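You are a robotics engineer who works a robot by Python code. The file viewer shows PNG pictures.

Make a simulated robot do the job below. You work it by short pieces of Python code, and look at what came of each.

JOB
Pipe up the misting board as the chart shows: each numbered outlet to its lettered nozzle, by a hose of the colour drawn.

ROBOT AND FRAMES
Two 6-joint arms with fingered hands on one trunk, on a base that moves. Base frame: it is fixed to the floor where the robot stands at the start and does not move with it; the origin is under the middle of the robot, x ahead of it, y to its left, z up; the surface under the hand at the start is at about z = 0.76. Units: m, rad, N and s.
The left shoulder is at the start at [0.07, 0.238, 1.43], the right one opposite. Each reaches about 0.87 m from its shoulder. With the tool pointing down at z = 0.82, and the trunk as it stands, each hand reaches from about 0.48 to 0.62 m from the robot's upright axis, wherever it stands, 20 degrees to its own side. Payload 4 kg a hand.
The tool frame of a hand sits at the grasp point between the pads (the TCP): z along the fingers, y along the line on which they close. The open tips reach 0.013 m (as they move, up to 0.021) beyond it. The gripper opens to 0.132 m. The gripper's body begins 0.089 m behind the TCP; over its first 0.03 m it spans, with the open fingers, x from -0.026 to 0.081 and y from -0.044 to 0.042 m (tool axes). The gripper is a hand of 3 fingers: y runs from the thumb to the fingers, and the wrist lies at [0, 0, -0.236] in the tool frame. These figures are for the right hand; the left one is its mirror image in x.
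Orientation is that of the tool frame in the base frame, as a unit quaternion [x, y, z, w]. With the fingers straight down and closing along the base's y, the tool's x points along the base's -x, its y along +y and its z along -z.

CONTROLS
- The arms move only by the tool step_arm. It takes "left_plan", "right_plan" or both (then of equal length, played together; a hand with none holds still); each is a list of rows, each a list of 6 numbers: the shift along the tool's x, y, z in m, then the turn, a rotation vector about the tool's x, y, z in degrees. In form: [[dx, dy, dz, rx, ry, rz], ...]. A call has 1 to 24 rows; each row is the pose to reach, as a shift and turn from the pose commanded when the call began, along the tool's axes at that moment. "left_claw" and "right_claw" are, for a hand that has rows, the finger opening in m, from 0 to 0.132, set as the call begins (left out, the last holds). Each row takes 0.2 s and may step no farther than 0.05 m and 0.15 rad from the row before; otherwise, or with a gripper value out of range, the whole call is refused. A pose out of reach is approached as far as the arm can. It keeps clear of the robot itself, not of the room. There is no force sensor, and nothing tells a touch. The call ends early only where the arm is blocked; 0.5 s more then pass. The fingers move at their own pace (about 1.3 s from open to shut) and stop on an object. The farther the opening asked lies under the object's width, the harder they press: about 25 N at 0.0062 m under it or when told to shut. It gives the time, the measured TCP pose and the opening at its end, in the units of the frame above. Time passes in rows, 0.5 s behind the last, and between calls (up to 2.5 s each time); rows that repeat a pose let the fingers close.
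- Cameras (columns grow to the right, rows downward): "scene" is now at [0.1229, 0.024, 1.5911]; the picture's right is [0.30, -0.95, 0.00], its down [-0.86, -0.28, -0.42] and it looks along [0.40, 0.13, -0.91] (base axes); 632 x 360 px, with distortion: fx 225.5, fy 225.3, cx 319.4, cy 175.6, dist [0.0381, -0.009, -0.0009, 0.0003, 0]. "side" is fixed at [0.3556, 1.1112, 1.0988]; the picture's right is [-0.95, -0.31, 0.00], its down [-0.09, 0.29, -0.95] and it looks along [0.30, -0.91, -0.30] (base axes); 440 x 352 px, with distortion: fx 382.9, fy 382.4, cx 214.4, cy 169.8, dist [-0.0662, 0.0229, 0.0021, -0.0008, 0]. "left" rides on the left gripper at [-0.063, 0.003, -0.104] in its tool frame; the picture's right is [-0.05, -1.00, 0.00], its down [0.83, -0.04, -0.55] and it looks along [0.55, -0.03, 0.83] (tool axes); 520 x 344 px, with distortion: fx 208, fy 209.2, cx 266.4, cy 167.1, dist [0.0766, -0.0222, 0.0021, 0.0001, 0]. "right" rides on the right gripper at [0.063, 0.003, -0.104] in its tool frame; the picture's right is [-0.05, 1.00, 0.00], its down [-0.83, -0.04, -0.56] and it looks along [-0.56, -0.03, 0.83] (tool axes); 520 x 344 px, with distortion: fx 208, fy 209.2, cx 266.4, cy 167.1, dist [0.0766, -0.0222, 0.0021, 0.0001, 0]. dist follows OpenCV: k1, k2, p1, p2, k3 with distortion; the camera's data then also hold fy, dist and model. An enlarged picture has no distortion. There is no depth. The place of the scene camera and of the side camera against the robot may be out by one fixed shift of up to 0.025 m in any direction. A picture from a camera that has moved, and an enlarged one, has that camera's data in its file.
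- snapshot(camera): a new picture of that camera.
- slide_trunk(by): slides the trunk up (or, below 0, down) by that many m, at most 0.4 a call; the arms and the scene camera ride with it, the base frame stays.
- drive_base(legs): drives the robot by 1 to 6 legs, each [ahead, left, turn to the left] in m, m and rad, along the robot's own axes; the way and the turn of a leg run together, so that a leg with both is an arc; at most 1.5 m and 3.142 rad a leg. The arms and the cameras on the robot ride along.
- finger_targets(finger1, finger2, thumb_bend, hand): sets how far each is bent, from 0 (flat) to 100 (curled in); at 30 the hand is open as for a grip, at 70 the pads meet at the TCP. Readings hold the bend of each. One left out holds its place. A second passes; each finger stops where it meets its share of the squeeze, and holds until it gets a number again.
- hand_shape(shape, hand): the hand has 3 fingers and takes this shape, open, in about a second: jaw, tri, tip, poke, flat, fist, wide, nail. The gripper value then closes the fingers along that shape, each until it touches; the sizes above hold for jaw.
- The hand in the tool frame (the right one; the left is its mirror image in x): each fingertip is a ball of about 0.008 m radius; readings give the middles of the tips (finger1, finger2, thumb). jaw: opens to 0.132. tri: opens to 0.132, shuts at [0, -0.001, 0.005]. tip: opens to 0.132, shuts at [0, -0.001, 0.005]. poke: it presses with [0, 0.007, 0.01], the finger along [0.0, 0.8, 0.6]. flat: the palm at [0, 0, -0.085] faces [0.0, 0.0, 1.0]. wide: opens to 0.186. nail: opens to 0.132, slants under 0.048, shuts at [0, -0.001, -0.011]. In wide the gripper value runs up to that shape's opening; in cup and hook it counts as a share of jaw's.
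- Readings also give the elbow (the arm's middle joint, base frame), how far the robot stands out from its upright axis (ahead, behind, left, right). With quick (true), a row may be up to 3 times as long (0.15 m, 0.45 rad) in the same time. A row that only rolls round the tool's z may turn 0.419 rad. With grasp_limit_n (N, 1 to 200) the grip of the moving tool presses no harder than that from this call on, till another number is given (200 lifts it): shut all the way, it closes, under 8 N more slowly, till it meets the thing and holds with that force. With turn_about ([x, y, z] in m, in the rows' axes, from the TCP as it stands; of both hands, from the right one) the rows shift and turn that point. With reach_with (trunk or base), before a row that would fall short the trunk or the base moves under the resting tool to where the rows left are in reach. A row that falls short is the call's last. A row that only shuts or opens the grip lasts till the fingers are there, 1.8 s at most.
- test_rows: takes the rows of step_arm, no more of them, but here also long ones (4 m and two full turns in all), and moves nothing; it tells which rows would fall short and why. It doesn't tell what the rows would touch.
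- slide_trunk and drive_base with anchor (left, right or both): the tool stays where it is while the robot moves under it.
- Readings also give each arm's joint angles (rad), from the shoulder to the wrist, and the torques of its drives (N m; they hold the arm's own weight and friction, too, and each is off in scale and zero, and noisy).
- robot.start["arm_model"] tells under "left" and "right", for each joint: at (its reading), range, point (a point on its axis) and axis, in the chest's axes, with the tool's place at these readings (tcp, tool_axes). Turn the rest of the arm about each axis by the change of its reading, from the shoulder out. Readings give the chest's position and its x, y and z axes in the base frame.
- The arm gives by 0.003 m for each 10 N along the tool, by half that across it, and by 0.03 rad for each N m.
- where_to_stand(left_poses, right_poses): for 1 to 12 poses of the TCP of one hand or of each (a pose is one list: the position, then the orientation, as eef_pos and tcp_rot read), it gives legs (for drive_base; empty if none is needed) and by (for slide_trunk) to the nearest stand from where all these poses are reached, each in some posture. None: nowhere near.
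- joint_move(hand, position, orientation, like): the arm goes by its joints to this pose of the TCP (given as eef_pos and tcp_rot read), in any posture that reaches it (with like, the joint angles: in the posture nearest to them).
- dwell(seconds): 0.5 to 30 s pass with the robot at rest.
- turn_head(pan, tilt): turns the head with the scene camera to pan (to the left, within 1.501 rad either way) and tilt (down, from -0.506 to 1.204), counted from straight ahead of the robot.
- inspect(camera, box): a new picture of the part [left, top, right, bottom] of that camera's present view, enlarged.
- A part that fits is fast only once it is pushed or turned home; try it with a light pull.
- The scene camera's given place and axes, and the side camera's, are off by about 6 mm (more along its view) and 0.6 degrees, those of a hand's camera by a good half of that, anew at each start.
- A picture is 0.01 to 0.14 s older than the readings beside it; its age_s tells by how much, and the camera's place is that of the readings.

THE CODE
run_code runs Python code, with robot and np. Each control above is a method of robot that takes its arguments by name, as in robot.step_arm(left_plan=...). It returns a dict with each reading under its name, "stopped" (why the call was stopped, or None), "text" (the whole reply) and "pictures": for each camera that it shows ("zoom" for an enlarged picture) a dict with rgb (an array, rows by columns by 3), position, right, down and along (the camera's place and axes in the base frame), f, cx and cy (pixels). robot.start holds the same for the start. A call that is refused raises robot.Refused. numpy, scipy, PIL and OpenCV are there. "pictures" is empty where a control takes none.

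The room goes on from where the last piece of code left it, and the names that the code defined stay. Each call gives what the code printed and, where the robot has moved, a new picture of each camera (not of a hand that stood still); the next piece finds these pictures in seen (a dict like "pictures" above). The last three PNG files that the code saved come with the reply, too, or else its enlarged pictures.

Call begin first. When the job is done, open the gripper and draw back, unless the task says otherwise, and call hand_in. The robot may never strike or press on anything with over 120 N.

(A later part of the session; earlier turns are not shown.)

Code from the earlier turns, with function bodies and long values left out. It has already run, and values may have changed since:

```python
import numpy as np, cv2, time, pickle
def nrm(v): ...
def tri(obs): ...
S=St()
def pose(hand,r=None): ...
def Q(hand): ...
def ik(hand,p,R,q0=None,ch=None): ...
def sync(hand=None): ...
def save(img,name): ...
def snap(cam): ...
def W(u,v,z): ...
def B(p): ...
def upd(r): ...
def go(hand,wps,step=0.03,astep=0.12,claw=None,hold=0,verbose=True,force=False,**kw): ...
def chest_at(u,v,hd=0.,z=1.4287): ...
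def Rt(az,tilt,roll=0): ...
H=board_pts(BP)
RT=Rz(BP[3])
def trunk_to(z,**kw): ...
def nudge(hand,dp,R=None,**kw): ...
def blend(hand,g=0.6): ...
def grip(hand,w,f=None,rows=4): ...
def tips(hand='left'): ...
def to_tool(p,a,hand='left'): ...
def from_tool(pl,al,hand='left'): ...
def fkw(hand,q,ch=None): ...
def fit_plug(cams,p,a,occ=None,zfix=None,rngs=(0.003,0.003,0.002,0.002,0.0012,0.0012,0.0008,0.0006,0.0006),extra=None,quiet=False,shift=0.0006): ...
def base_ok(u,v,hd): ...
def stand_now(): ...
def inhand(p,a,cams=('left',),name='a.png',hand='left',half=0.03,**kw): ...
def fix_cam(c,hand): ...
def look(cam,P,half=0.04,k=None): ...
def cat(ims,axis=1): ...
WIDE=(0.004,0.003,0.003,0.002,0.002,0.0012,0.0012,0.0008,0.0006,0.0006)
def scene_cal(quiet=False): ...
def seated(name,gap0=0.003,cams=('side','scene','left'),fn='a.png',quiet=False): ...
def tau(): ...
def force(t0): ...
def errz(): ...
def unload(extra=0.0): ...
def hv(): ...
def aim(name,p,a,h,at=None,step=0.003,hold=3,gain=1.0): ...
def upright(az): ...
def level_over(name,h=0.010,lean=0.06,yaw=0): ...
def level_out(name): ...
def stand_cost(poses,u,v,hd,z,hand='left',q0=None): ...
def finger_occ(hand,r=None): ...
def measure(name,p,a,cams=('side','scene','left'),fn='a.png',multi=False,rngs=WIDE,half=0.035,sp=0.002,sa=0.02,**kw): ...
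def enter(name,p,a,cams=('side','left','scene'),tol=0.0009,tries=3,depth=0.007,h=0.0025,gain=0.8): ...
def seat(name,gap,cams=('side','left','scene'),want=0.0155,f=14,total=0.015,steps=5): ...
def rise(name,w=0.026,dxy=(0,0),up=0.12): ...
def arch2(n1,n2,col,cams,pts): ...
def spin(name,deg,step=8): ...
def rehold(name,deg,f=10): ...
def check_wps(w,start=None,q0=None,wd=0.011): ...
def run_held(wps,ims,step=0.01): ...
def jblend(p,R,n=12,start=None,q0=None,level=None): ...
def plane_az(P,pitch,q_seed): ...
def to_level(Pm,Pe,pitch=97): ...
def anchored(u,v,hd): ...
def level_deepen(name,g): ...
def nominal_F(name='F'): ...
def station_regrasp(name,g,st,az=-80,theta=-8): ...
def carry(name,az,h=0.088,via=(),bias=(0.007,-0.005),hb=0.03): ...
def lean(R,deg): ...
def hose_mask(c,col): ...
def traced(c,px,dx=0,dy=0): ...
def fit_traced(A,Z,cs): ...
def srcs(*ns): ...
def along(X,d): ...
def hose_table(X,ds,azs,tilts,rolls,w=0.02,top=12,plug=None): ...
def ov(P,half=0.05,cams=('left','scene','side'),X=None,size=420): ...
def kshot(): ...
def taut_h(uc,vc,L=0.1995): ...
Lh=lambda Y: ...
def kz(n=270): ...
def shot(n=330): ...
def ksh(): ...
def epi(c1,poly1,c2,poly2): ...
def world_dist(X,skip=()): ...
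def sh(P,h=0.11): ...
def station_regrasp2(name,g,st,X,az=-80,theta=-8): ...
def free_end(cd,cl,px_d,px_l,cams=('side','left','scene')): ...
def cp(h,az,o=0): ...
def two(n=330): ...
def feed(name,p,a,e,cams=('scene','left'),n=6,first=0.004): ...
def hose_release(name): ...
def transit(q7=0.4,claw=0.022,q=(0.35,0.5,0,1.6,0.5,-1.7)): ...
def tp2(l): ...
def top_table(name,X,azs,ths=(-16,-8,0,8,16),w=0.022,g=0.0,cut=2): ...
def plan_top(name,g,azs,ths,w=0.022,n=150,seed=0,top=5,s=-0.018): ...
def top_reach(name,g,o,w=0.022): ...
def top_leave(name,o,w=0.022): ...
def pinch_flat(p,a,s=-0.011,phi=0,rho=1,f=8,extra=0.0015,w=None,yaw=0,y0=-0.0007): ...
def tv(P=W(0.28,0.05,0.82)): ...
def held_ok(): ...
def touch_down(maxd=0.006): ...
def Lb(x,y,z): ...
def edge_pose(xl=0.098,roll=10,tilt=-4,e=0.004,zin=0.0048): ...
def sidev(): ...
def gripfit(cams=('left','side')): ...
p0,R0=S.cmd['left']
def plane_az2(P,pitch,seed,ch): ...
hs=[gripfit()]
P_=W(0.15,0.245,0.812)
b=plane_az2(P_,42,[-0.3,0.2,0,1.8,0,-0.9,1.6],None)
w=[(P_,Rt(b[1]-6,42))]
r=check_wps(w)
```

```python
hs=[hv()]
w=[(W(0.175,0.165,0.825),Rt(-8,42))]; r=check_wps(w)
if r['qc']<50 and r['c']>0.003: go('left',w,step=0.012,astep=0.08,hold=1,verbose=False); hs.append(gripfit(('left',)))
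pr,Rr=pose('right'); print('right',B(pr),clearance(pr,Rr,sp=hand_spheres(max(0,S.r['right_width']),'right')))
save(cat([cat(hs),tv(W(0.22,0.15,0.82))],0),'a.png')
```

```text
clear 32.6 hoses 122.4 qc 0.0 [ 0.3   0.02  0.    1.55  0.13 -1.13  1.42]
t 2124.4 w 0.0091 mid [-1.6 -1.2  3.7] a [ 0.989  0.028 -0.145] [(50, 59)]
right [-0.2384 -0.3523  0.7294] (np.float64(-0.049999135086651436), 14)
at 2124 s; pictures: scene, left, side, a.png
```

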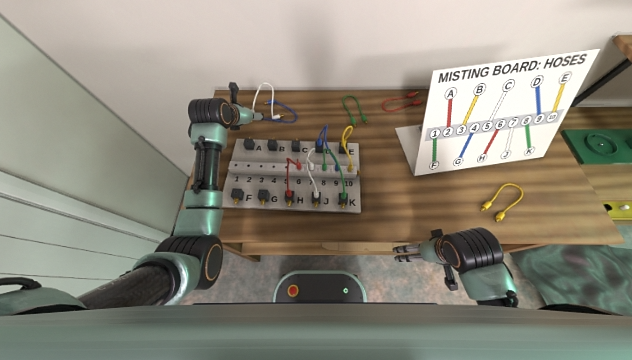

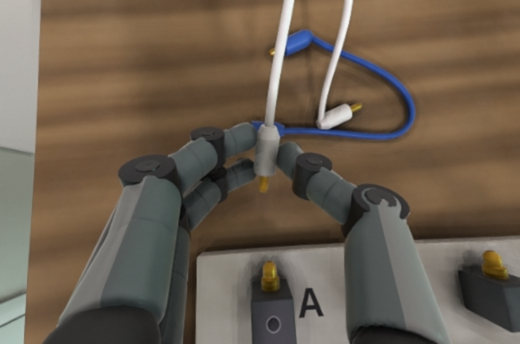

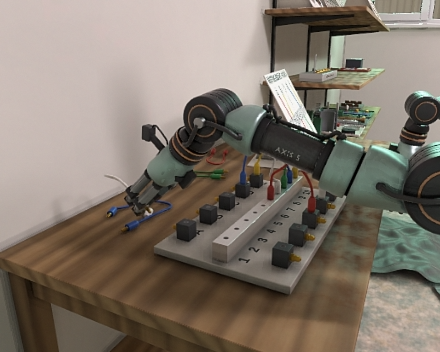

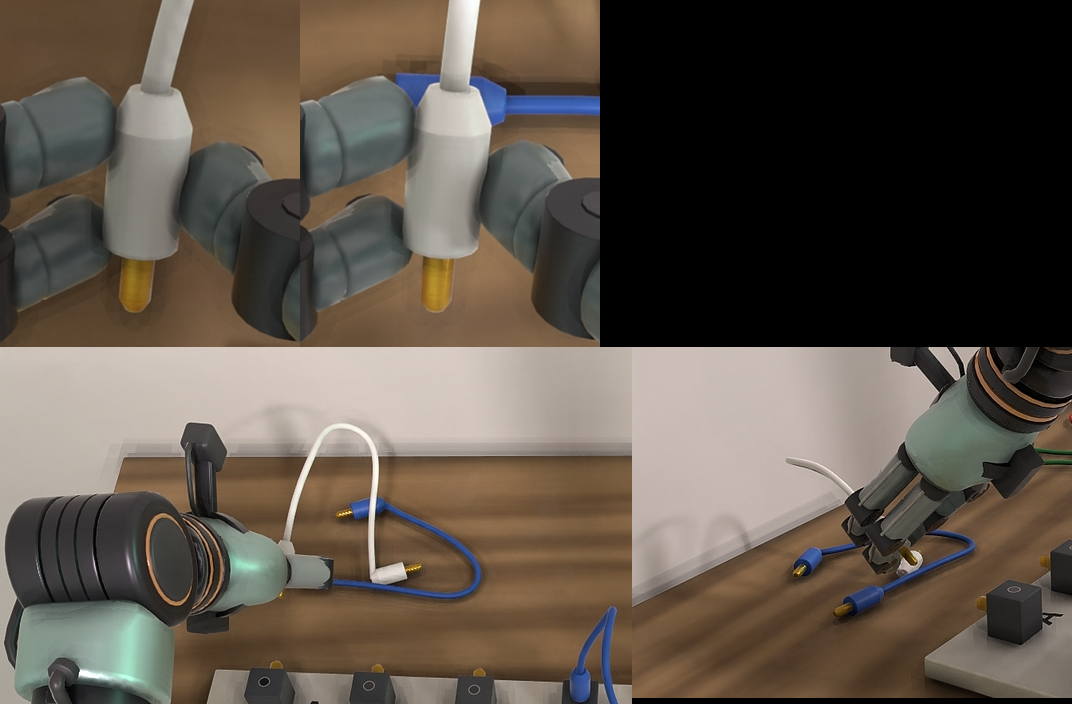

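```python
hs=[hv()]; q0=Q('left'); best=None
for Pe_ in (W(0.16,0.19,0.905),W(0.15,0.21,0.915)):
  for az in np.arange(-8,16,2.):
    q1,e,m=ik('left',Pe_,Rt(az,93),[-0.15,0.1,0,1.7,0,0.0,1.6],None)
    if e<0.001 and (best is None or abs(q1[4])<best[0]): best=(abs(q1[4]),az,q1,Pe_)
print(best)
_,az,q1,Pe_=best; n=10
w=[fkw('left',q0+(q1-q0)*k/n,None) for k in range(1,n)]+[(Pe_,Rt(az,93))]
r=check_wps(w)
if r['qc']<50 and r['c']>0.005 and r['hc']>0.005:
    go('left',w,step=0.012,astep=0.09,hold=1); hs.append(gripfit(('left',)))
    u0,v0,h0,z0=stand_now(); anchored(-0.56,v0-0.02,h0); hs.append(gripfit(('left',)))
save(cat([cat(hs),tv(W(0.18,0.17,0.88))],0),'a.png')
```

```text
(np.float64(0.04080697303941674), np.float64(0.0), array([-0.0158,  0.0323,  0.    ,  1.6082, -0.0408,  0.0306,  1.6453]), array([0.6857, 0.5569, 0.905 ]))
clear 28.7 hoses 101.7 qc 1.1 [-0.02  0.03  0.    1.61 -0.04  0.03  1.65]
left B [0.1601 0.1914 0.9055] err mm [0.1 1.4 0.5] deg [ 0.22 -0.07  0.06] w 0.0092 q [-0.02  0.03  0.    1.62 -0.01  0.03  1.61]
t 2128.7 w 0.0092 mid [-0.3 -0.7  5.7] a [ 0.981  0.051 -0.185] [(29, 56)]
None [-0.561 -0.075  0.03   1.235] [0.1605 0.1896 0.9046] [ 0.22  0.07  0.    1.32 -0.15  0.08  1.78]
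t 2132.6 w 0.0092 mid [-0.2 -0.7  5.8] a [ 0.982  0.052 -0.182] [(25, 56)]
at 2133 s; pictures: scene, right, left, side, a.png
```

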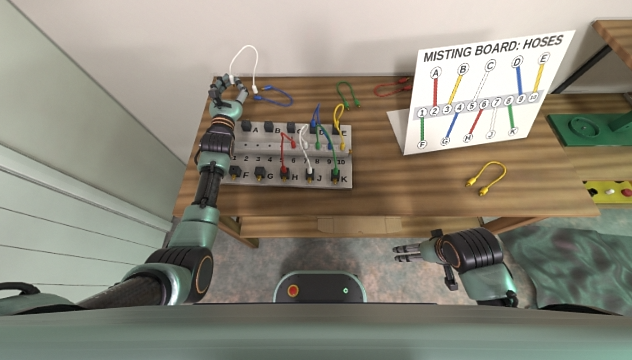

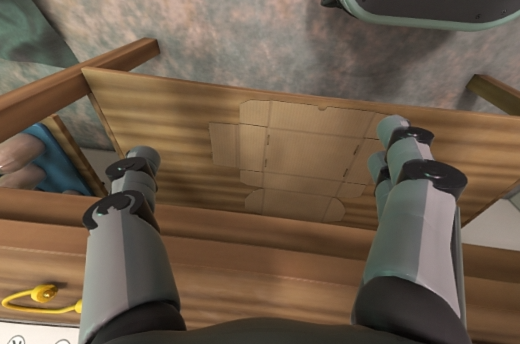

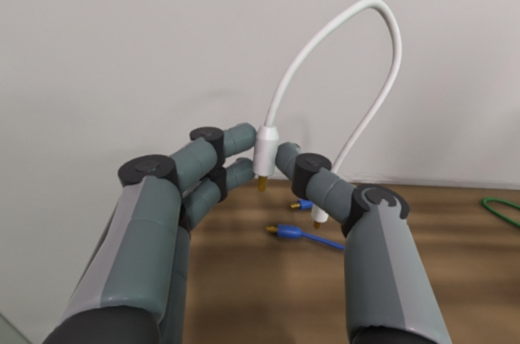

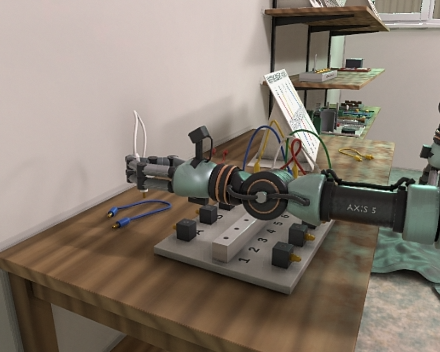

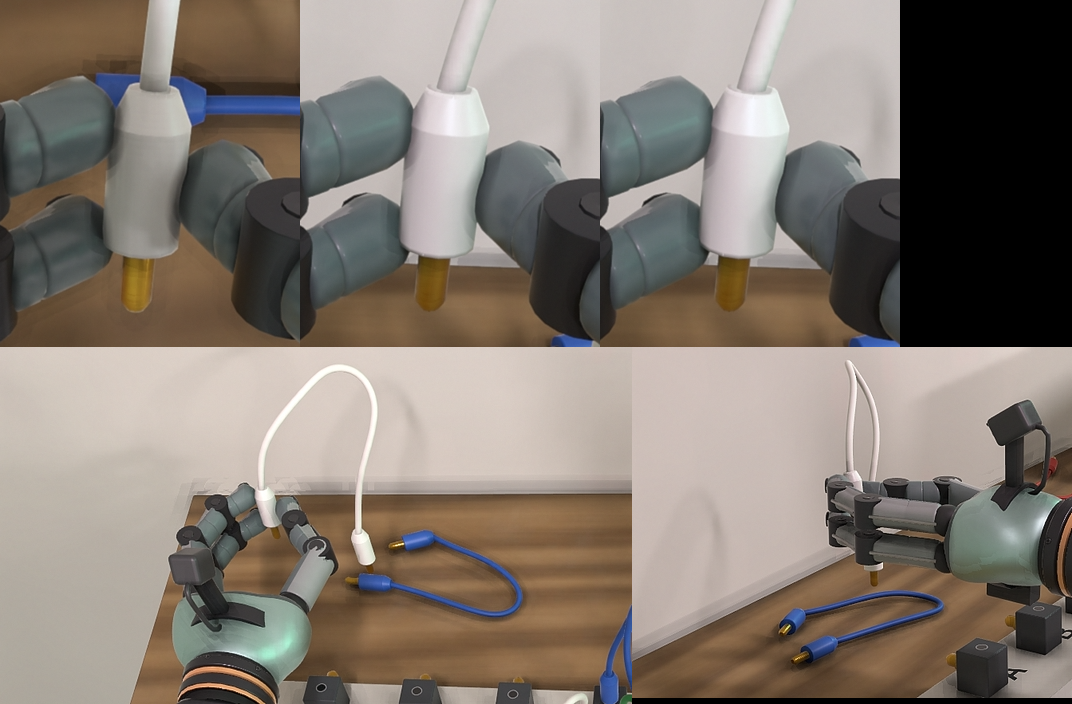

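```python
w=[(W(0.08,0.20,0.935),Rt(-2,96))]; r=check_wps(w)
go('left',w,step=0.012,astep=0.08,hold=1)
trunk_to(1.34,anchor='left'); sync(); anchored(-0.60,-0.10,0)
scene_cal()
p,a=from_tool(S.pl,S.al); S.al=nrm([0.982,0.05,-0.18]); S.pl=np.array([-0.0005,-0.001,0.0045])+S.al*0.011; p,a=from_tool(S.pl,S.al)
p,a=inhand(p,a,cams=('left','scene','side'),rngs=WIDE); print('mid',(S.pl-S.al*0.011)*1000)
save(tv(W(0.08,0.16,0.95)),'b.png')
```

```text
clear 31.2 hoses 105.9 qc 1.0 [-0.03  0.15  0.    1.67 -0.36  0.04  2.09]
left B [0.08   0.2002 0.9368] err mm [-0.   0.2  1.8] deg [-0.04 -0.1   0.17] w 0.0094 q [-0.04  0.15  0.    1.68 -0.38  0.04  2.1 ]
chest z 1.3387
None [-0.598 -0.107  0.145  1.34 ] [0.0815 0.2005 0.9345] [ 0.17  0.15  0.    1.1  -0.1   0.42  1.82]
holes ['1', '2', '3', '4', 'A', 'B', 'C', 'F', 'G'] rms 0.03 d [ 5.1 -6.7  7.6] [ 0.18 -0.11  0.17]
plug B [0.083  0.1999 0.9263] axis [-0.067  0.036 -0.997] inl [(26, 58), (51, 55), (10, 13)] shift [[0.1, -0.2], [0.0, -0.1]]
tool p [ 8.3 -0.5  0.7] a [ 0.9841  0.0361 -0.1737] theta 100.0 z at x=0: 2.2
tips s [-19.6   2.8  -8.9] r [13.9 13.4 13.6]
mid [-2.4911 -0.8528  2.5955]
at 2139 s; pictures: scene, right, left, side, a.png, b.png
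```

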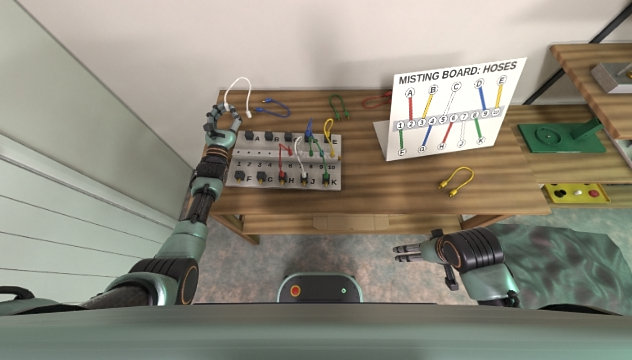

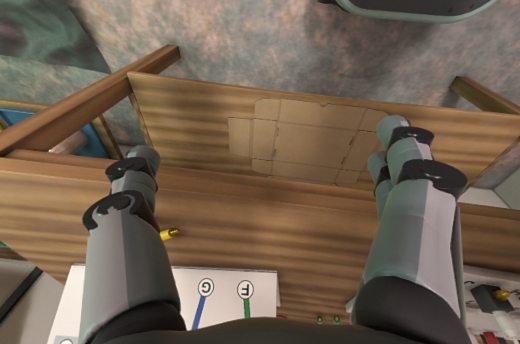

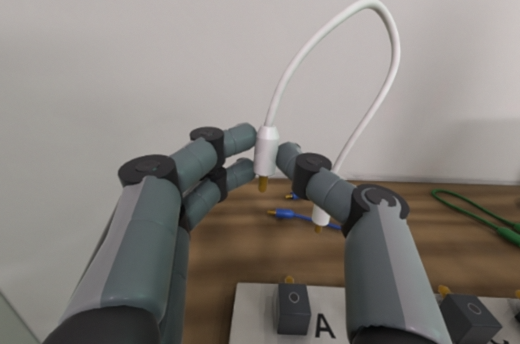

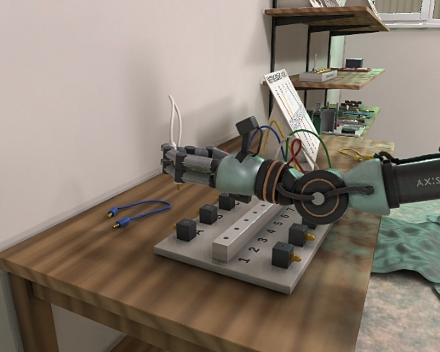

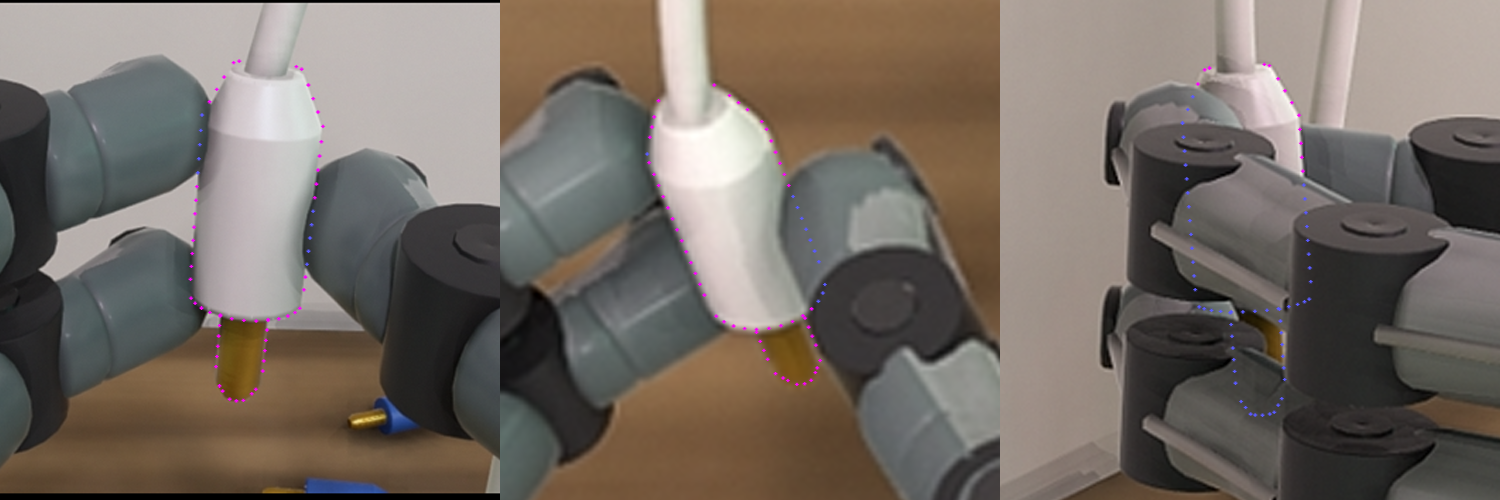

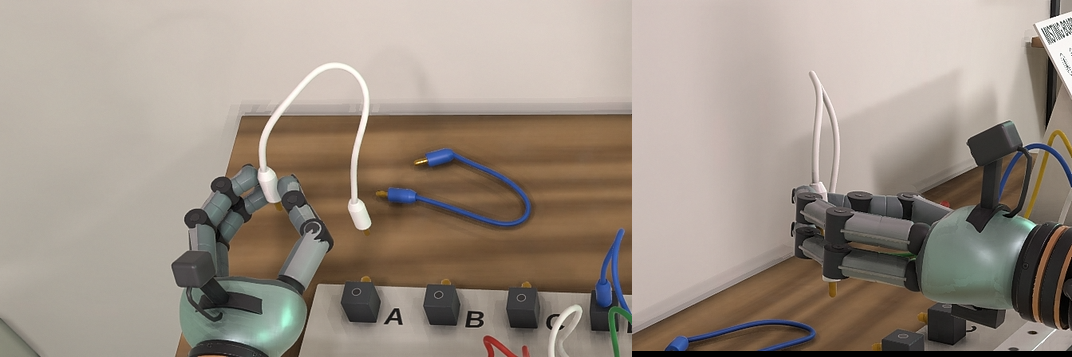

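```python
Pv=W(0.08,0.16,0.95); c1=look('scene',Pv,0.14); c2=look('side',Pv,0.12); c3=fix_cam(snap('left'),'left')
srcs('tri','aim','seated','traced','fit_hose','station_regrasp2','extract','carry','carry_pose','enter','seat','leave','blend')
ft=tri([(c1,(367,230)),(c2,(200,297)),(c3,(318,233))]); print(ft)
```

```text
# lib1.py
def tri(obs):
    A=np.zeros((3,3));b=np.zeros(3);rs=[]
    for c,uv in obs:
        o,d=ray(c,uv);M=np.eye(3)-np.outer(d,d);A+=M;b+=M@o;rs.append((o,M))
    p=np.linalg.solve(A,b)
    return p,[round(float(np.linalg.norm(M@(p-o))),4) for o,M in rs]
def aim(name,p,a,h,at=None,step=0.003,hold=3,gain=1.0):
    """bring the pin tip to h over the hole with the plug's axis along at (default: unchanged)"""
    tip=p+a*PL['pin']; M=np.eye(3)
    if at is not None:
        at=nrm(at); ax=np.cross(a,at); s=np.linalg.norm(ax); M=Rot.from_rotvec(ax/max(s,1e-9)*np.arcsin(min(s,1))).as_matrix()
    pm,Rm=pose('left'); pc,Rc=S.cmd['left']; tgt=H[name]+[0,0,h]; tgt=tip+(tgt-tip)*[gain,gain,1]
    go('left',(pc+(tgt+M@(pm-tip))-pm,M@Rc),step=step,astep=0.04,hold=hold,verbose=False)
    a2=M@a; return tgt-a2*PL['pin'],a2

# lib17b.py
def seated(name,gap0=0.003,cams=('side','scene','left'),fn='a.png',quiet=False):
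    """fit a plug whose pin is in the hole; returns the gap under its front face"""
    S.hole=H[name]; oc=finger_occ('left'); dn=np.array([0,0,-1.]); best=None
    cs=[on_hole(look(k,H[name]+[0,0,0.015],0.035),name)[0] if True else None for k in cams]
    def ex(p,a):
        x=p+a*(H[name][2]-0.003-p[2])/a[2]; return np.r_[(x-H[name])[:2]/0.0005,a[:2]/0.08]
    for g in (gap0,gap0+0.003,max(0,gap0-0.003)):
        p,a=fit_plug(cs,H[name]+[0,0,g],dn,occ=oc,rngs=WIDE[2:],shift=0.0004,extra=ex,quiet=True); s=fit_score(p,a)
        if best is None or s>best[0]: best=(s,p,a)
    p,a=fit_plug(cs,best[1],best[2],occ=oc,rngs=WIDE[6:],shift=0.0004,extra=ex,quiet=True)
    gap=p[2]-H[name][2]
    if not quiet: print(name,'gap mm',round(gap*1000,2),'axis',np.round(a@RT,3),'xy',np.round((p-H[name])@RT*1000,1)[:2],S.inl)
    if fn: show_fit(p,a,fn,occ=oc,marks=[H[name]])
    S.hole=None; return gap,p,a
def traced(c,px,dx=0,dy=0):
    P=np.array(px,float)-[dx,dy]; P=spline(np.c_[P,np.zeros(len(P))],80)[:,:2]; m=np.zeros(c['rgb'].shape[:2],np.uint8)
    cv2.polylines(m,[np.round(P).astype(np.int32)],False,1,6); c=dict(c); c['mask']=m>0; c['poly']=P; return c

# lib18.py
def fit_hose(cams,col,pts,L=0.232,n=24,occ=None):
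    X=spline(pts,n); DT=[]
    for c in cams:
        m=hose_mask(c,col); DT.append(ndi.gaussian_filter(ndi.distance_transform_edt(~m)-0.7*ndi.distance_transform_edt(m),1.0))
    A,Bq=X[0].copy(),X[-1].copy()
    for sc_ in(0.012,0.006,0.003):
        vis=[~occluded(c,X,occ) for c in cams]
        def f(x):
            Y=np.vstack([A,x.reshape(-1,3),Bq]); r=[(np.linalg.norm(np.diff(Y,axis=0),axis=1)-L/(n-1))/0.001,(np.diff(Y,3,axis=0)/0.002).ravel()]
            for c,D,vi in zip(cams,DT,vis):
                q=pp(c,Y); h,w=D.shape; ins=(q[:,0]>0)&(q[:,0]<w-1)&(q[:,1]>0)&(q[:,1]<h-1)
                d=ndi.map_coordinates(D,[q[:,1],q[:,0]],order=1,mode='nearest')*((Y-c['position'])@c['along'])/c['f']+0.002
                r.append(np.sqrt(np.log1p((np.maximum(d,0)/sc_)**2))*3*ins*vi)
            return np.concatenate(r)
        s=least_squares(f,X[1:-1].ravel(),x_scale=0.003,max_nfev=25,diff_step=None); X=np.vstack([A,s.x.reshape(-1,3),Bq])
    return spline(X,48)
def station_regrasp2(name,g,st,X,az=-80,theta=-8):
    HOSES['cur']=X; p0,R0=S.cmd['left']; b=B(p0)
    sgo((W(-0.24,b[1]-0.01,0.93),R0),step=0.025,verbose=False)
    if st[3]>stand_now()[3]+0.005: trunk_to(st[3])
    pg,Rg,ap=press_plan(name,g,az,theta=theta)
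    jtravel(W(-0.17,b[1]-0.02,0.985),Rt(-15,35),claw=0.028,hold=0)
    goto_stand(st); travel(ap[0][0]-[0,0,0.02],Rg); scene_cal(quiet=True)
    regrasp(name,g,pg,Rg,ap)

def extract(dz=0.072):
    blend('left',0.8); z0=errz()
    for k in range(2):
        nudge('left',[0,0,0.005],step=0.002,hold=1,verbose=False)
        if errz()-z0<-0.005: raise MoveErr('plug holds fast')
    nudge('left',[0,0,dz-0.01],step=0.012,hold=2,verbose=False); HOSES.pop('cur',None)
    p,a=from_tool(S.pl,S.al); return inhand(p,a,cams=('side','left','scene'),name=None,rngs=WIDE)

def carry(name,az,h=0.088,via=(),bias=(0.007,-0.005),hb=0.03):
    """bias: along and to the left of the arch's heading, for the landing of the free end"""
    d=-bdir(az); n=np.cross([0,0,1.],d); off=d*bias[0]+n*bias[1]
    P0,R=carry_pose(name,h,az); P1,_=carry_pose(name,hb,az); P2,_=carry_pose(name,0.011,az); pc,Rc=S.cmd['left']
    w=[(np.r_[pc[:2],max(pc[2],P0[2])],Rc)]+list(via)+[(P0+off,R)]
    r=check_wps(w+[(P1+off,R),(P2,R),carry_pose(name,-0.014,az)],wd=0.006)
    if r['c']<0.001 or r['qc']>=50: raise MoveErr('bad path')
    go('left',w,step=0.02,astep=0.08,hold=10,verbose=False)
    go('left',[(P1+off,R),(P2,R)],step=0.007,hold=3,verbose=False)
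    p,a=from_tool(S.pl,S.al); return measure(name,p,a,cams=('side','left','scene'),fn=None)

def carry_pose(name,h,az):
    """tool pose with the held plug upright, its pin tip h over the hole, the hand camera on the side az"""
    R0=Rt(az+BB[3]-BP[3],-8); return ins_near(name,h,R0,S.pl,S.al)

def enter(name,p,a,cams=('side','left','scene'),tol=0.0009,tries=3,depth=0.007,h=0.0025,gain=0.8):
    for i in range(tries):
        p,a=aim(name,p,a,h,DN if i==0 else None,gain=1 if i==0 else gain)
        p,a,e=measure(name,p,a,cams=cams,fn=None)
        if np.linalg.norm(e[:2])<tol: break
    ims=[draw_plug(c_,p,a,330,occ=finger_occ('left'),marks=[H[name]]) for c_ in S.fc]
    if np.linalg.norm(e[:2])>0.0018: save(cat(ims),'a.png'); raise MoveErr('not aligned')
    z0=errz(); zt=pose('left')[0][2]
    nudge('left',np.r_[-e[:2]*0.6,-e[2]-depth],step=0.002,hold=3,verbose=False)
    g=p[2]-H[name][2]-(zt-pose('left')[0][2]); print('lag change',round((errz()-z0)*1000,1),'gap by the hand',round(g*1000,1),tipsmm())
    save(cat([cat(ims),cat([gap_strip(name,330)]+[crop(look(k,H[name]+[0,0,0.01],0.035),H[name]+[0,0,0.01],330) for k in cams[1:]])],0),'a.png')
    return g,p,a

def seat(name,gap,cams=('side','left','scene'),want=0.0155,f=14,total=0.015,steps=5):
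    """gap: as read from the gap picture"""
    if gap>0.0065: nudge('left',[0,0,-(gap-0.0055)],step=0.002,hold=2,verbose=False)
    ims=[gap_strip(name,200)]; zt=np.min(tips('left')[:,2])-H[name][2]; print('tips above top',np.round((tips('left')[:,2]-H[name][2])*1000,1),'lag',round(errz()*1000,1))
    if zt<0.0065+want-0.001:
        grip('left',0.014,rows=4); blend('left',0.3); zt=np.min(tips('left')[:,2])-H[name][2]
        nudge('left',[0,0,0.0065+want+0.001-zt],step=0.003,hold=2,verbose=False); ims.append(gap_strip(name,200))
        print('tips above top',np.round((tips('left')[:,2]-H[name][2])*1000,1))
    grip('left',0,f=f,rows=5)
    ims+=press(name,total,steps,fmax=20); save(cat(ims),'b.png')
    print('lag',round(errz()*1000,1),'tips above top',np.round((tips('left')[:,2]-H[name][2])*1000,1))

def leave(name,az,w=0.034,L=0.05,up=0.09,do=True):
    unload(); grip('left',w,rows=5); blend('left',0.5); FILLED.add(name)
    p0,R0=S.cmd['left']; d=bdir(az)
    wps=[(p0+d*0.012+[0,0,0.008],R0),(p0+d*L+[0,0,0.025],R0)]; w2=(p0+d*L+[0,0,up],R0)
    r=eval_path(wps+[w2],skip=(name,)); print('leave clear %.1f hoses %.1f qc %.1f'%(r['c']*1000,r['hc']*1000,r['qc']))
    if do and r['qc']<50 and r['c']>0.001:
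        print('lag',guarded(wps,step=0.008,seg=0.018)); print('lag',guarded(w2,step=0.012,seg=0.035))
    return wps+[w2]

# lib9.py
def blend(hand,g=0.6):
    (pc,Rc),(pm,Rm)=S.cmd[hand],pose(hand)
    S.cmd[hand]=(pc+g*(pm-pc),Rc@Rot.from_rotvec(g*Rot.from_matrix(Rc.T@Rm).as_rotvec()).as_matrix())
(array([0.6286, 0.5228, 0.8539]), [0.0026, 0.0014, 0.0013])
at 2139 s; pictures: 3523_zoom.png, 3524_zoom.png
```

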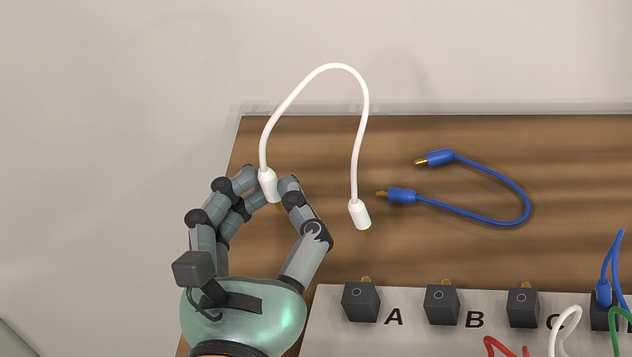

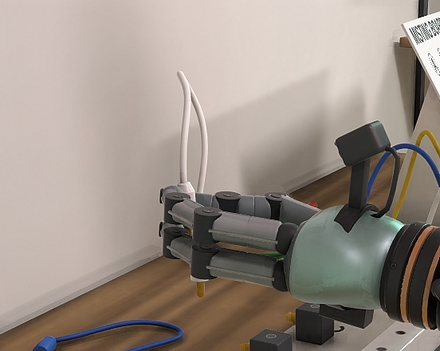

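```python
at=level_over('F',lean=0.06,yaw=0)
p,a=from_tool(S.pl,S.al); p,a,e=measure('F',p,a,cams=('left','scene','side'))
save(tv(H['F']+[0,0,0.04]),'b.png')
```

```text
clear 11.6 hoses 101.1 qc 0.0 [-0.21  0.1   0.    1.14  0.    0.75  1.71]
[[-11.4, 12.7, 4.7], [11.6, 11.8, 5.8], [0.4, -14.2, 4.1]] 0.0094
tip-hole mm [-0.61  0.72 10.11] axis [-0.074  0.008] vs hand [ 0.1 -1.4 -1. ] [(33, 61), (44, 45), (14, 15)] [1, 5, 0]
at 2146 s; pictures: scene, left, side, a.png, b.png
```

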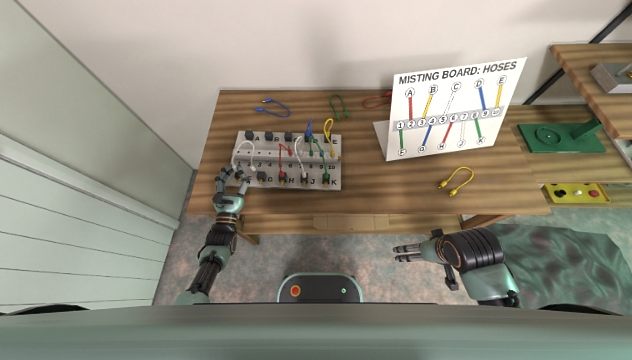

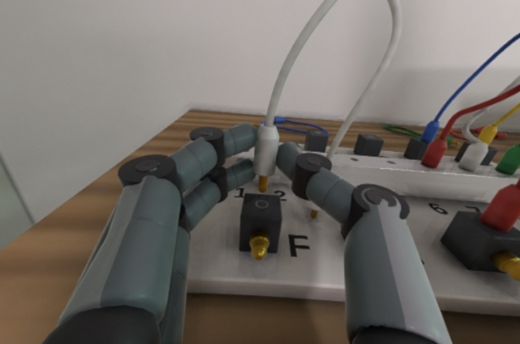

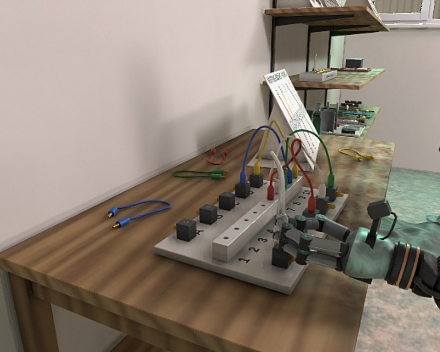

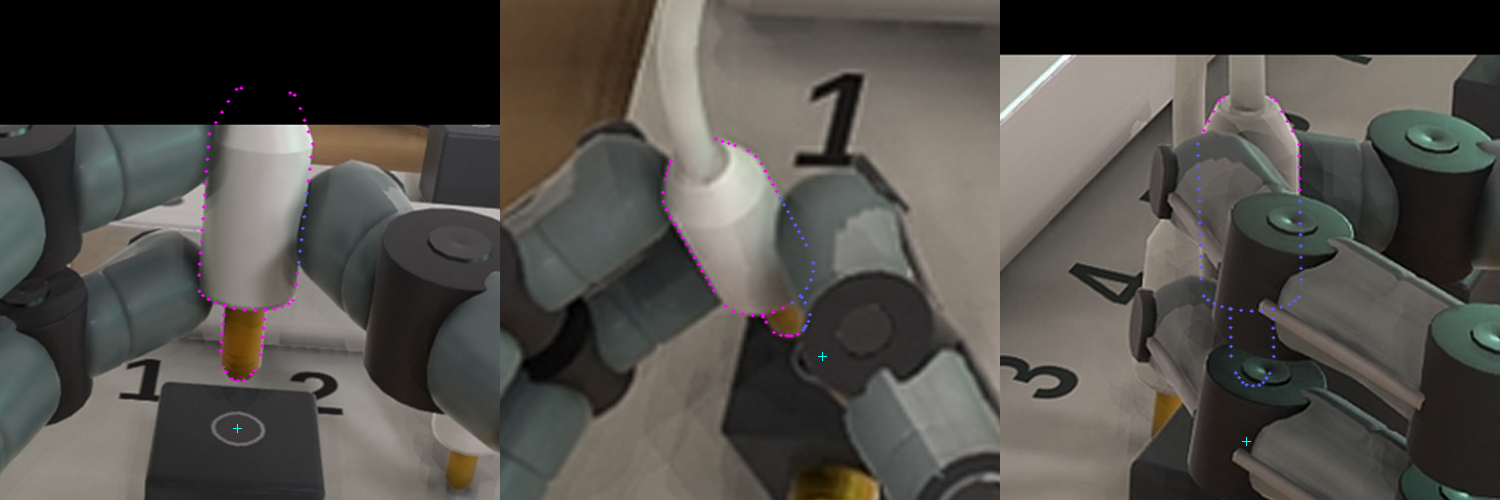

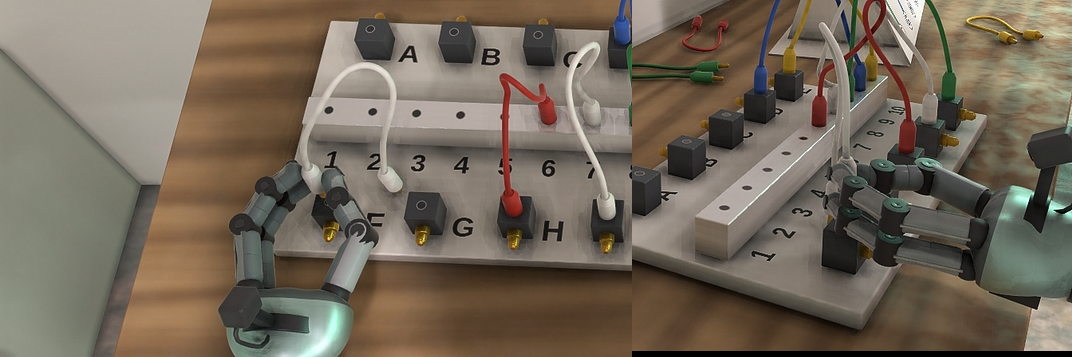

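```python
at=RT@nrm([-0.035,0,-1]); cams=('left','scene','side'); name='F'
for i in range(3):
    p,a=aim(name,p,a,0.002,at if i==0 else None); p,a,e=measure(name,p,a,cams=cams,fn=None)
    if np.linalg.norm(e[:2])<0.0008: break
ims=[hv()]; print(clearance(*pose('left'),w=0.0094))
if np.linalg.norm(e[:2])<0.0015:
    S.pl,S.al=to_tool(p,a); z0=errz(); print('pl',S.pl*1000)
    nudge('left',np.r_[-e[:2]*0.6,-e[2]-0.0045],step=0.002,hold=3,verbose=False); ims.append(hv()); print('lag',(errz()-z0)*1000)
    g,p,a=seated(name,0.0095,cams=cams[:2],fn='b.png'); print((tips('left')[:,2]-H['F'][2])*1000, to_tool(p,a))
save(cat(ims),'a.png')
```

```text
tip-hole mm [-0.52 -1.19  3.55] axis [-0.039 -0.013] vs hand [ 0.5  0.  -0.3] [(33, 57), (42, 45), (11, 15)] [0, 5, 0]
tip-hole mm [0.24 0.11 1.19] axis [-0.033 -0.011] vs hand [ 0.9 -1.2 -0.5] [(31, 58), (42, 42), (16, 16)] [1, 5, 0]
(np.float64(0.0038600265434551775), 17)
pl [ 9.0184 -1.581   1.5251]
lag -0.10836991526619322
F gap mm 11.66 axis [-0.02  -0.021 -1.   ] xy [-0.2 -0.9] [(17, 54), (38, 40)]
[29.3522  6.8656 18.8939] (array([ 0.0065, -0.0021, -0.0001]), array([ 0.9845,  0.0261, -0.1735]))
at 2149 s; pictures: scene, left, side, b.png, a.png
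```

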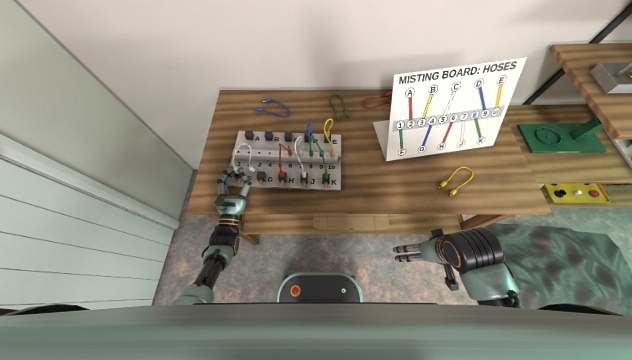

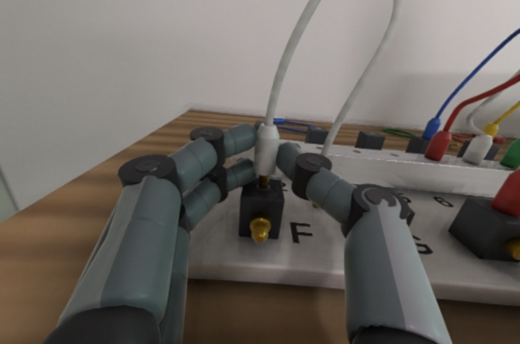

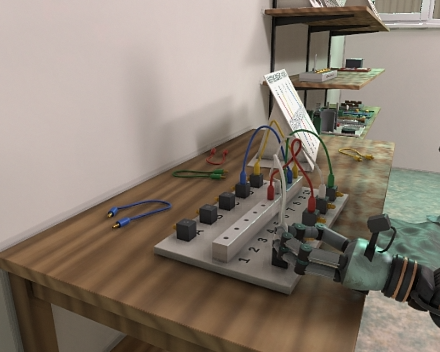

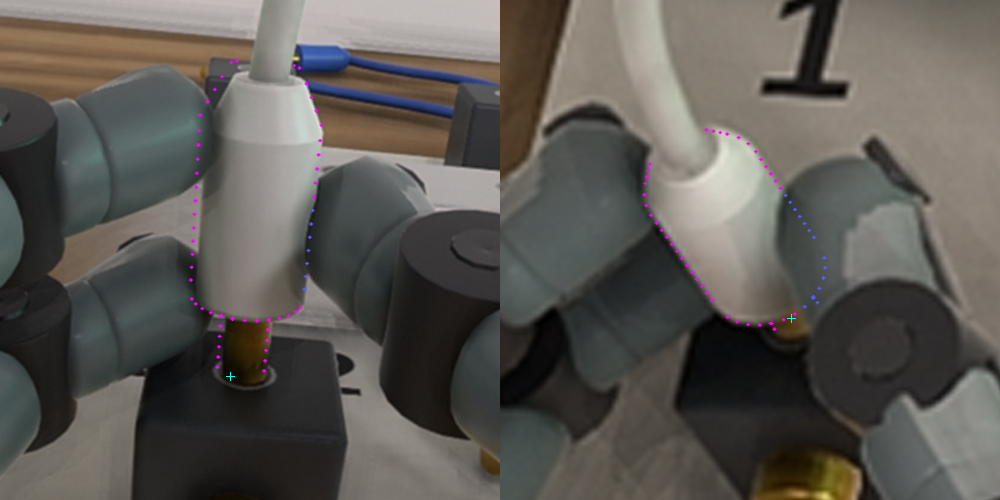

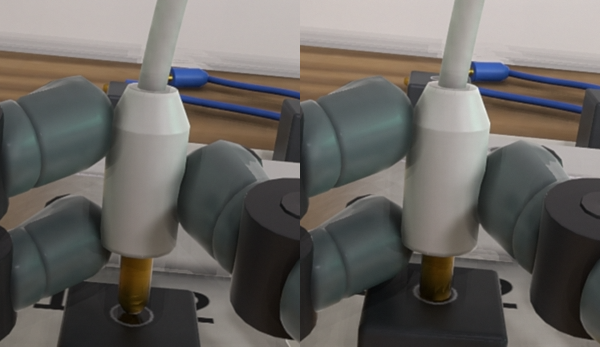

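```python
ims=[]; z0=errz()
for k in range(2):
    nudge('left',[0,0,-0.0016],step=0.0015,hold=3,verbose=False); ims.append(hv()); print('lag',round((errz()-z0)*1000,1),np.round((tips('left')[:,2]-H['F'][2])*1000,1),clearance(*pose('left'),w=0.0094))
save(cat(ims),'a.png')
```

```text
lag 1.3 [29.8  6.6 18.6] (np.float64(-0.00235733709828755), 17)
lag 2.7 [29.6  6.4 18.4] (np.float64(-0.002425227444554574), 17)
at 2152 s; pictures: scene, side, a.png
```

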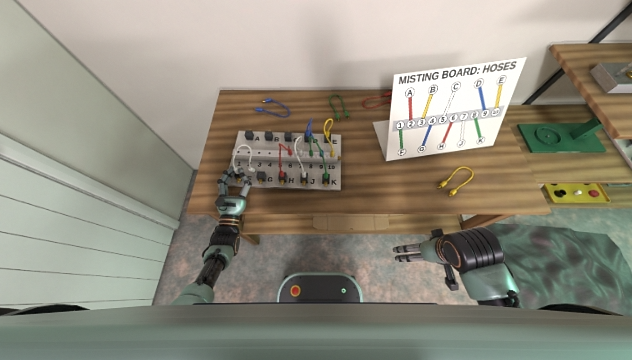

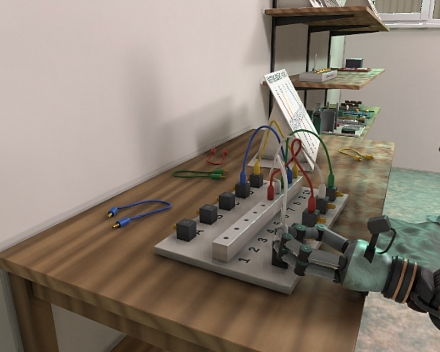

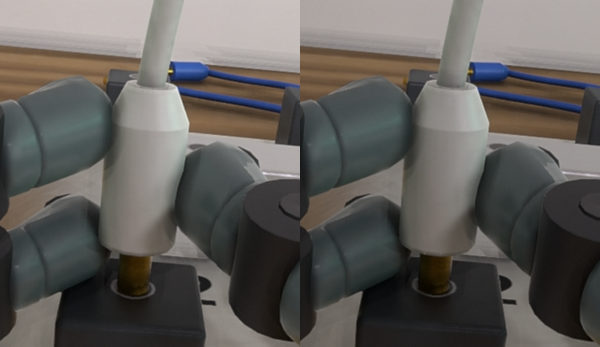

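```python
nudge('left',[0,0,0.0025],step=0.0025,hold=1,verbose=False); ims=[hv()]
grip('left',0.0155,rows=4); ims.append(hv())
upd(robot.dwell(seconds=0.6)); ims.append(hv())
save(cat(ims+[ov(H['F']+[0,0,0.015],0.035,cams=('scene','side'),size=347)]),'a.png')
```

```text
grip 0.0166 [66.0, 65.0, 64.0] [[-12.3, 14.8, 4.5], [12.9, 15.7, 5.2], [-1.0, -16.5, 2.9]]
at 2154 s; pictures: scene, left, side, a.png
```

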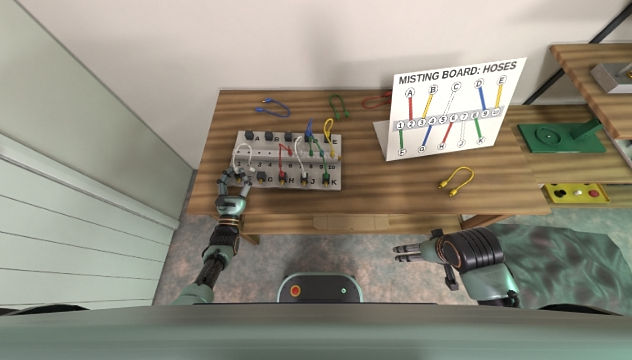

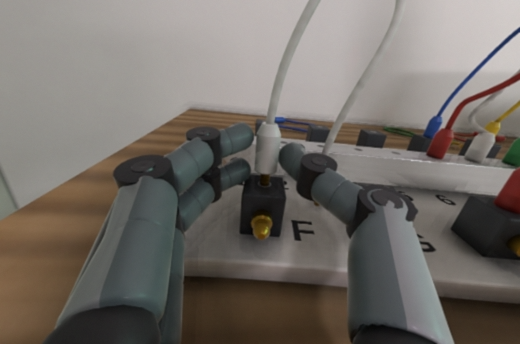

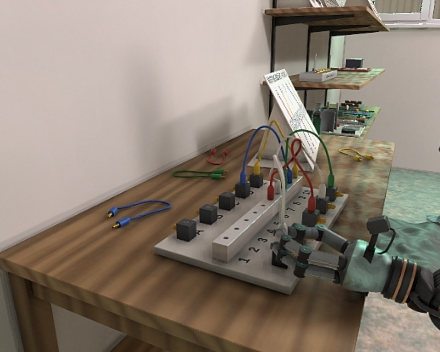

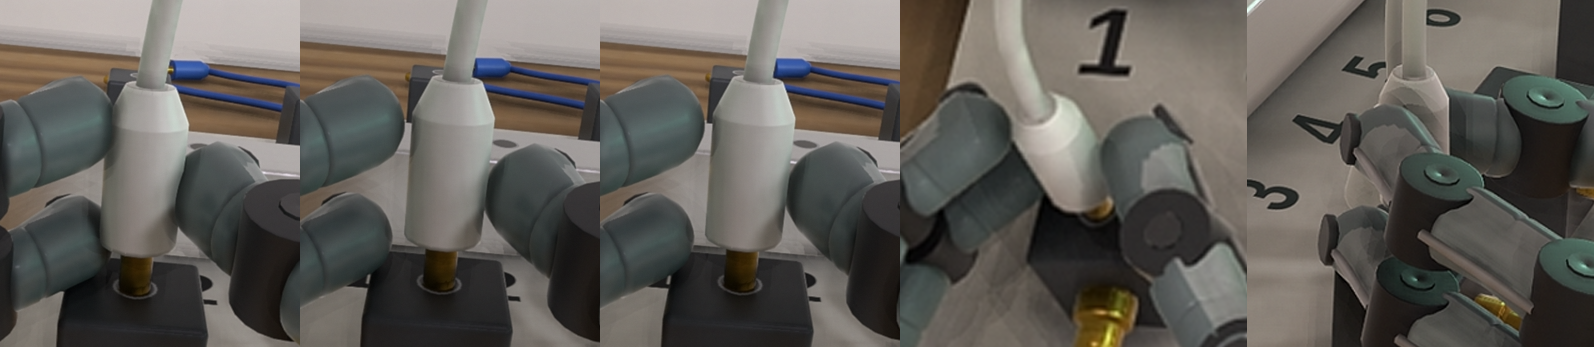

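```python
blend('left',0.5)
nudge('left',np.array([0,0,0.0045])+RT@np.array([-0.001,-0.0008,0]),step=0.0025,hold=2,verbose=False); ims=[hv()]
grip('left',0,f=8,rows=6); ims.append(hv()); z0=errz(); print(np.round((tips('left')[:,2]-H['F'][2])*1000,1))
for k in range(3):
    nudge('left',[0,0,-0.0016],step=0.0015,hold=3,verbose=False); ims.append(hv()); print('lag',round((errz()-z0)*1000,1),np.round((tips('left')[:,2]-H['F'][2])*1000,1))
    if errz()-z0>0.0015: break
save(cat(ims),'a.png')
```

```text
grip 0.0088 [67.0, 67.0, 68.0] [[-12.1, 12.7, 5.3], [12.4, 12.8, 4.8], [0.1, -13.2, 4.3]]
[34.5 10.3 23.6]
lag 0.8 [33.7  9.5 22.8]
lag 2.4 [33.7  9.5 22.8]
at 2160 s; pictures: scene, left, side, a.png
```

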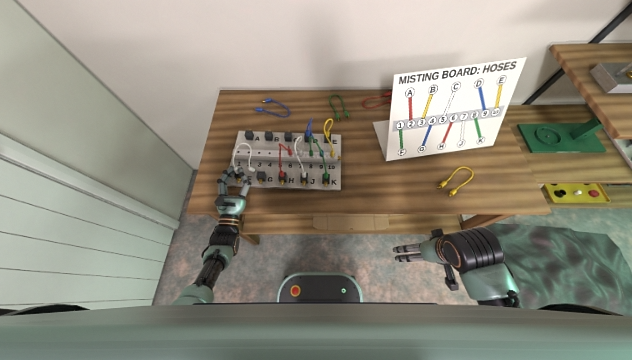

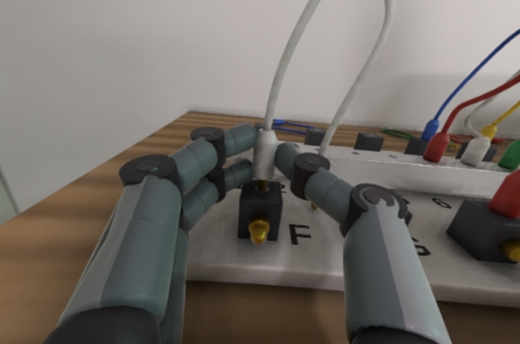

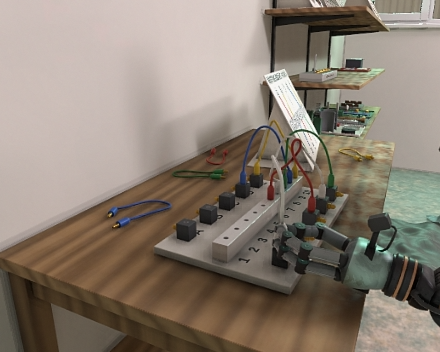

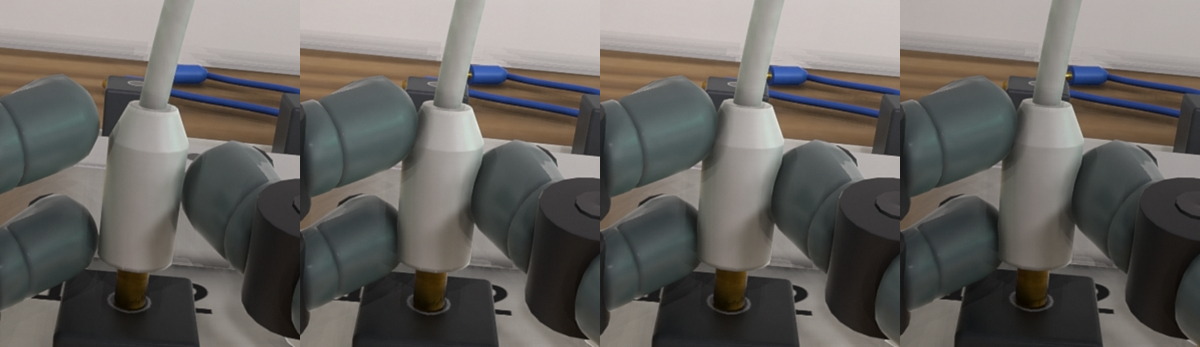

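```python
ims=[]; t0=tau()
for k in range(3):
    nudge('left',[0,0,-0.0015],step=0.0015,hold=3,verbose=False); ims.append(hv()); zt=(tips('left')[:,2]-H['F'][2])*1000; print('lag',round((errz()-z0)*1000,1),np.round(zt,1),np.round(force(t0),1))
    if errz()-z0>0.006 or zt[1]<7: break
save(cat(ims+[ov(H['F']+[0,0,0.015],0.035,cams=('scene','side'),size=347)]),'a.png')
```

```text
lag 2.1 [31.9  7.7 21. ] [ 1.  -0.5  0.9]
lag 3.2 [31.6  7.3 20.6] [ 0.8 -1.4 -1.1]
lag 4.1 [31.   6.7 20. ] [ 1.4 -1.1 -4.4]
at 2164 s; pictures: scene, left, side, a.png
```

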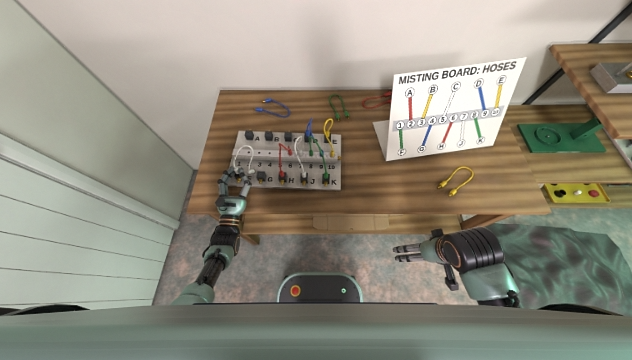

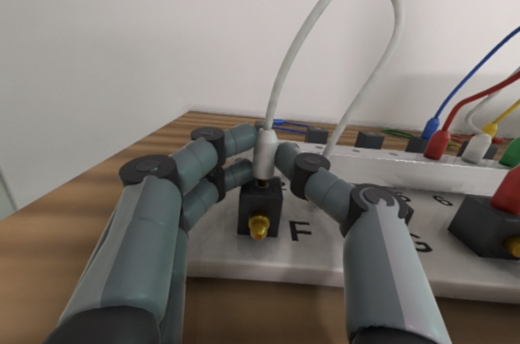

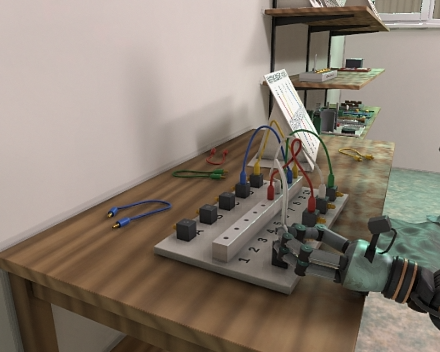

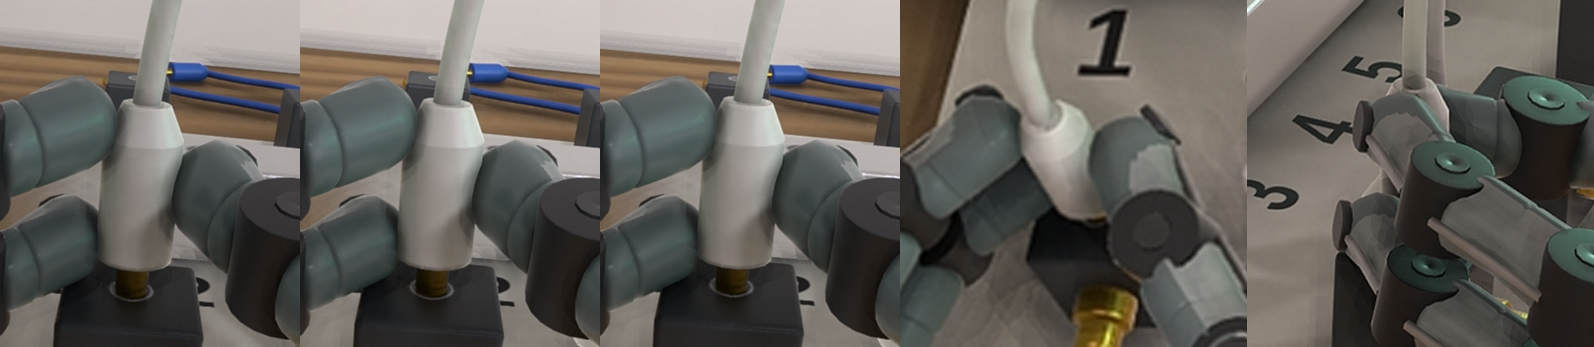

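```python
nudge('left',[0,0,0.002],step=0.002,hold=1,verbose=False)
grip('left',0.015,rows=4); grip('left',0.022,rows=4); h_=hv()
cs=level_out('F')
g,p,a=seated('F',0.0065,fn='b.png')
save(cat([c['rgb'] for c in cs]),'a.png'); print([c['rgb'].shape for c in cs])
```

```text
grip 0.0141 [66.0, 65.0, 66.0] [[-11.6, 14.8, 5.5], [11.3, 17.2, 5.8], [-0.1, -16.0, 4.6]]
grip 0.021 [63.0, 63.0, 64.0] [[-11.5, 19.3, 6.0], [12.0, 19.0, 5.4], [0.3, -19.8, 4.4]]
lag 0.001921598759116581
F gap mm 6.3 axis [-0.04  -0.008 -0.999] xy [0.5 0.2] [(41, 51), (48, 49), (31, 53)]
[(351, 440, 3), (357, 632, 3), (447, 669, 3)]
at 2170 s; pictures: scene, left, side, b.png, a.png
```

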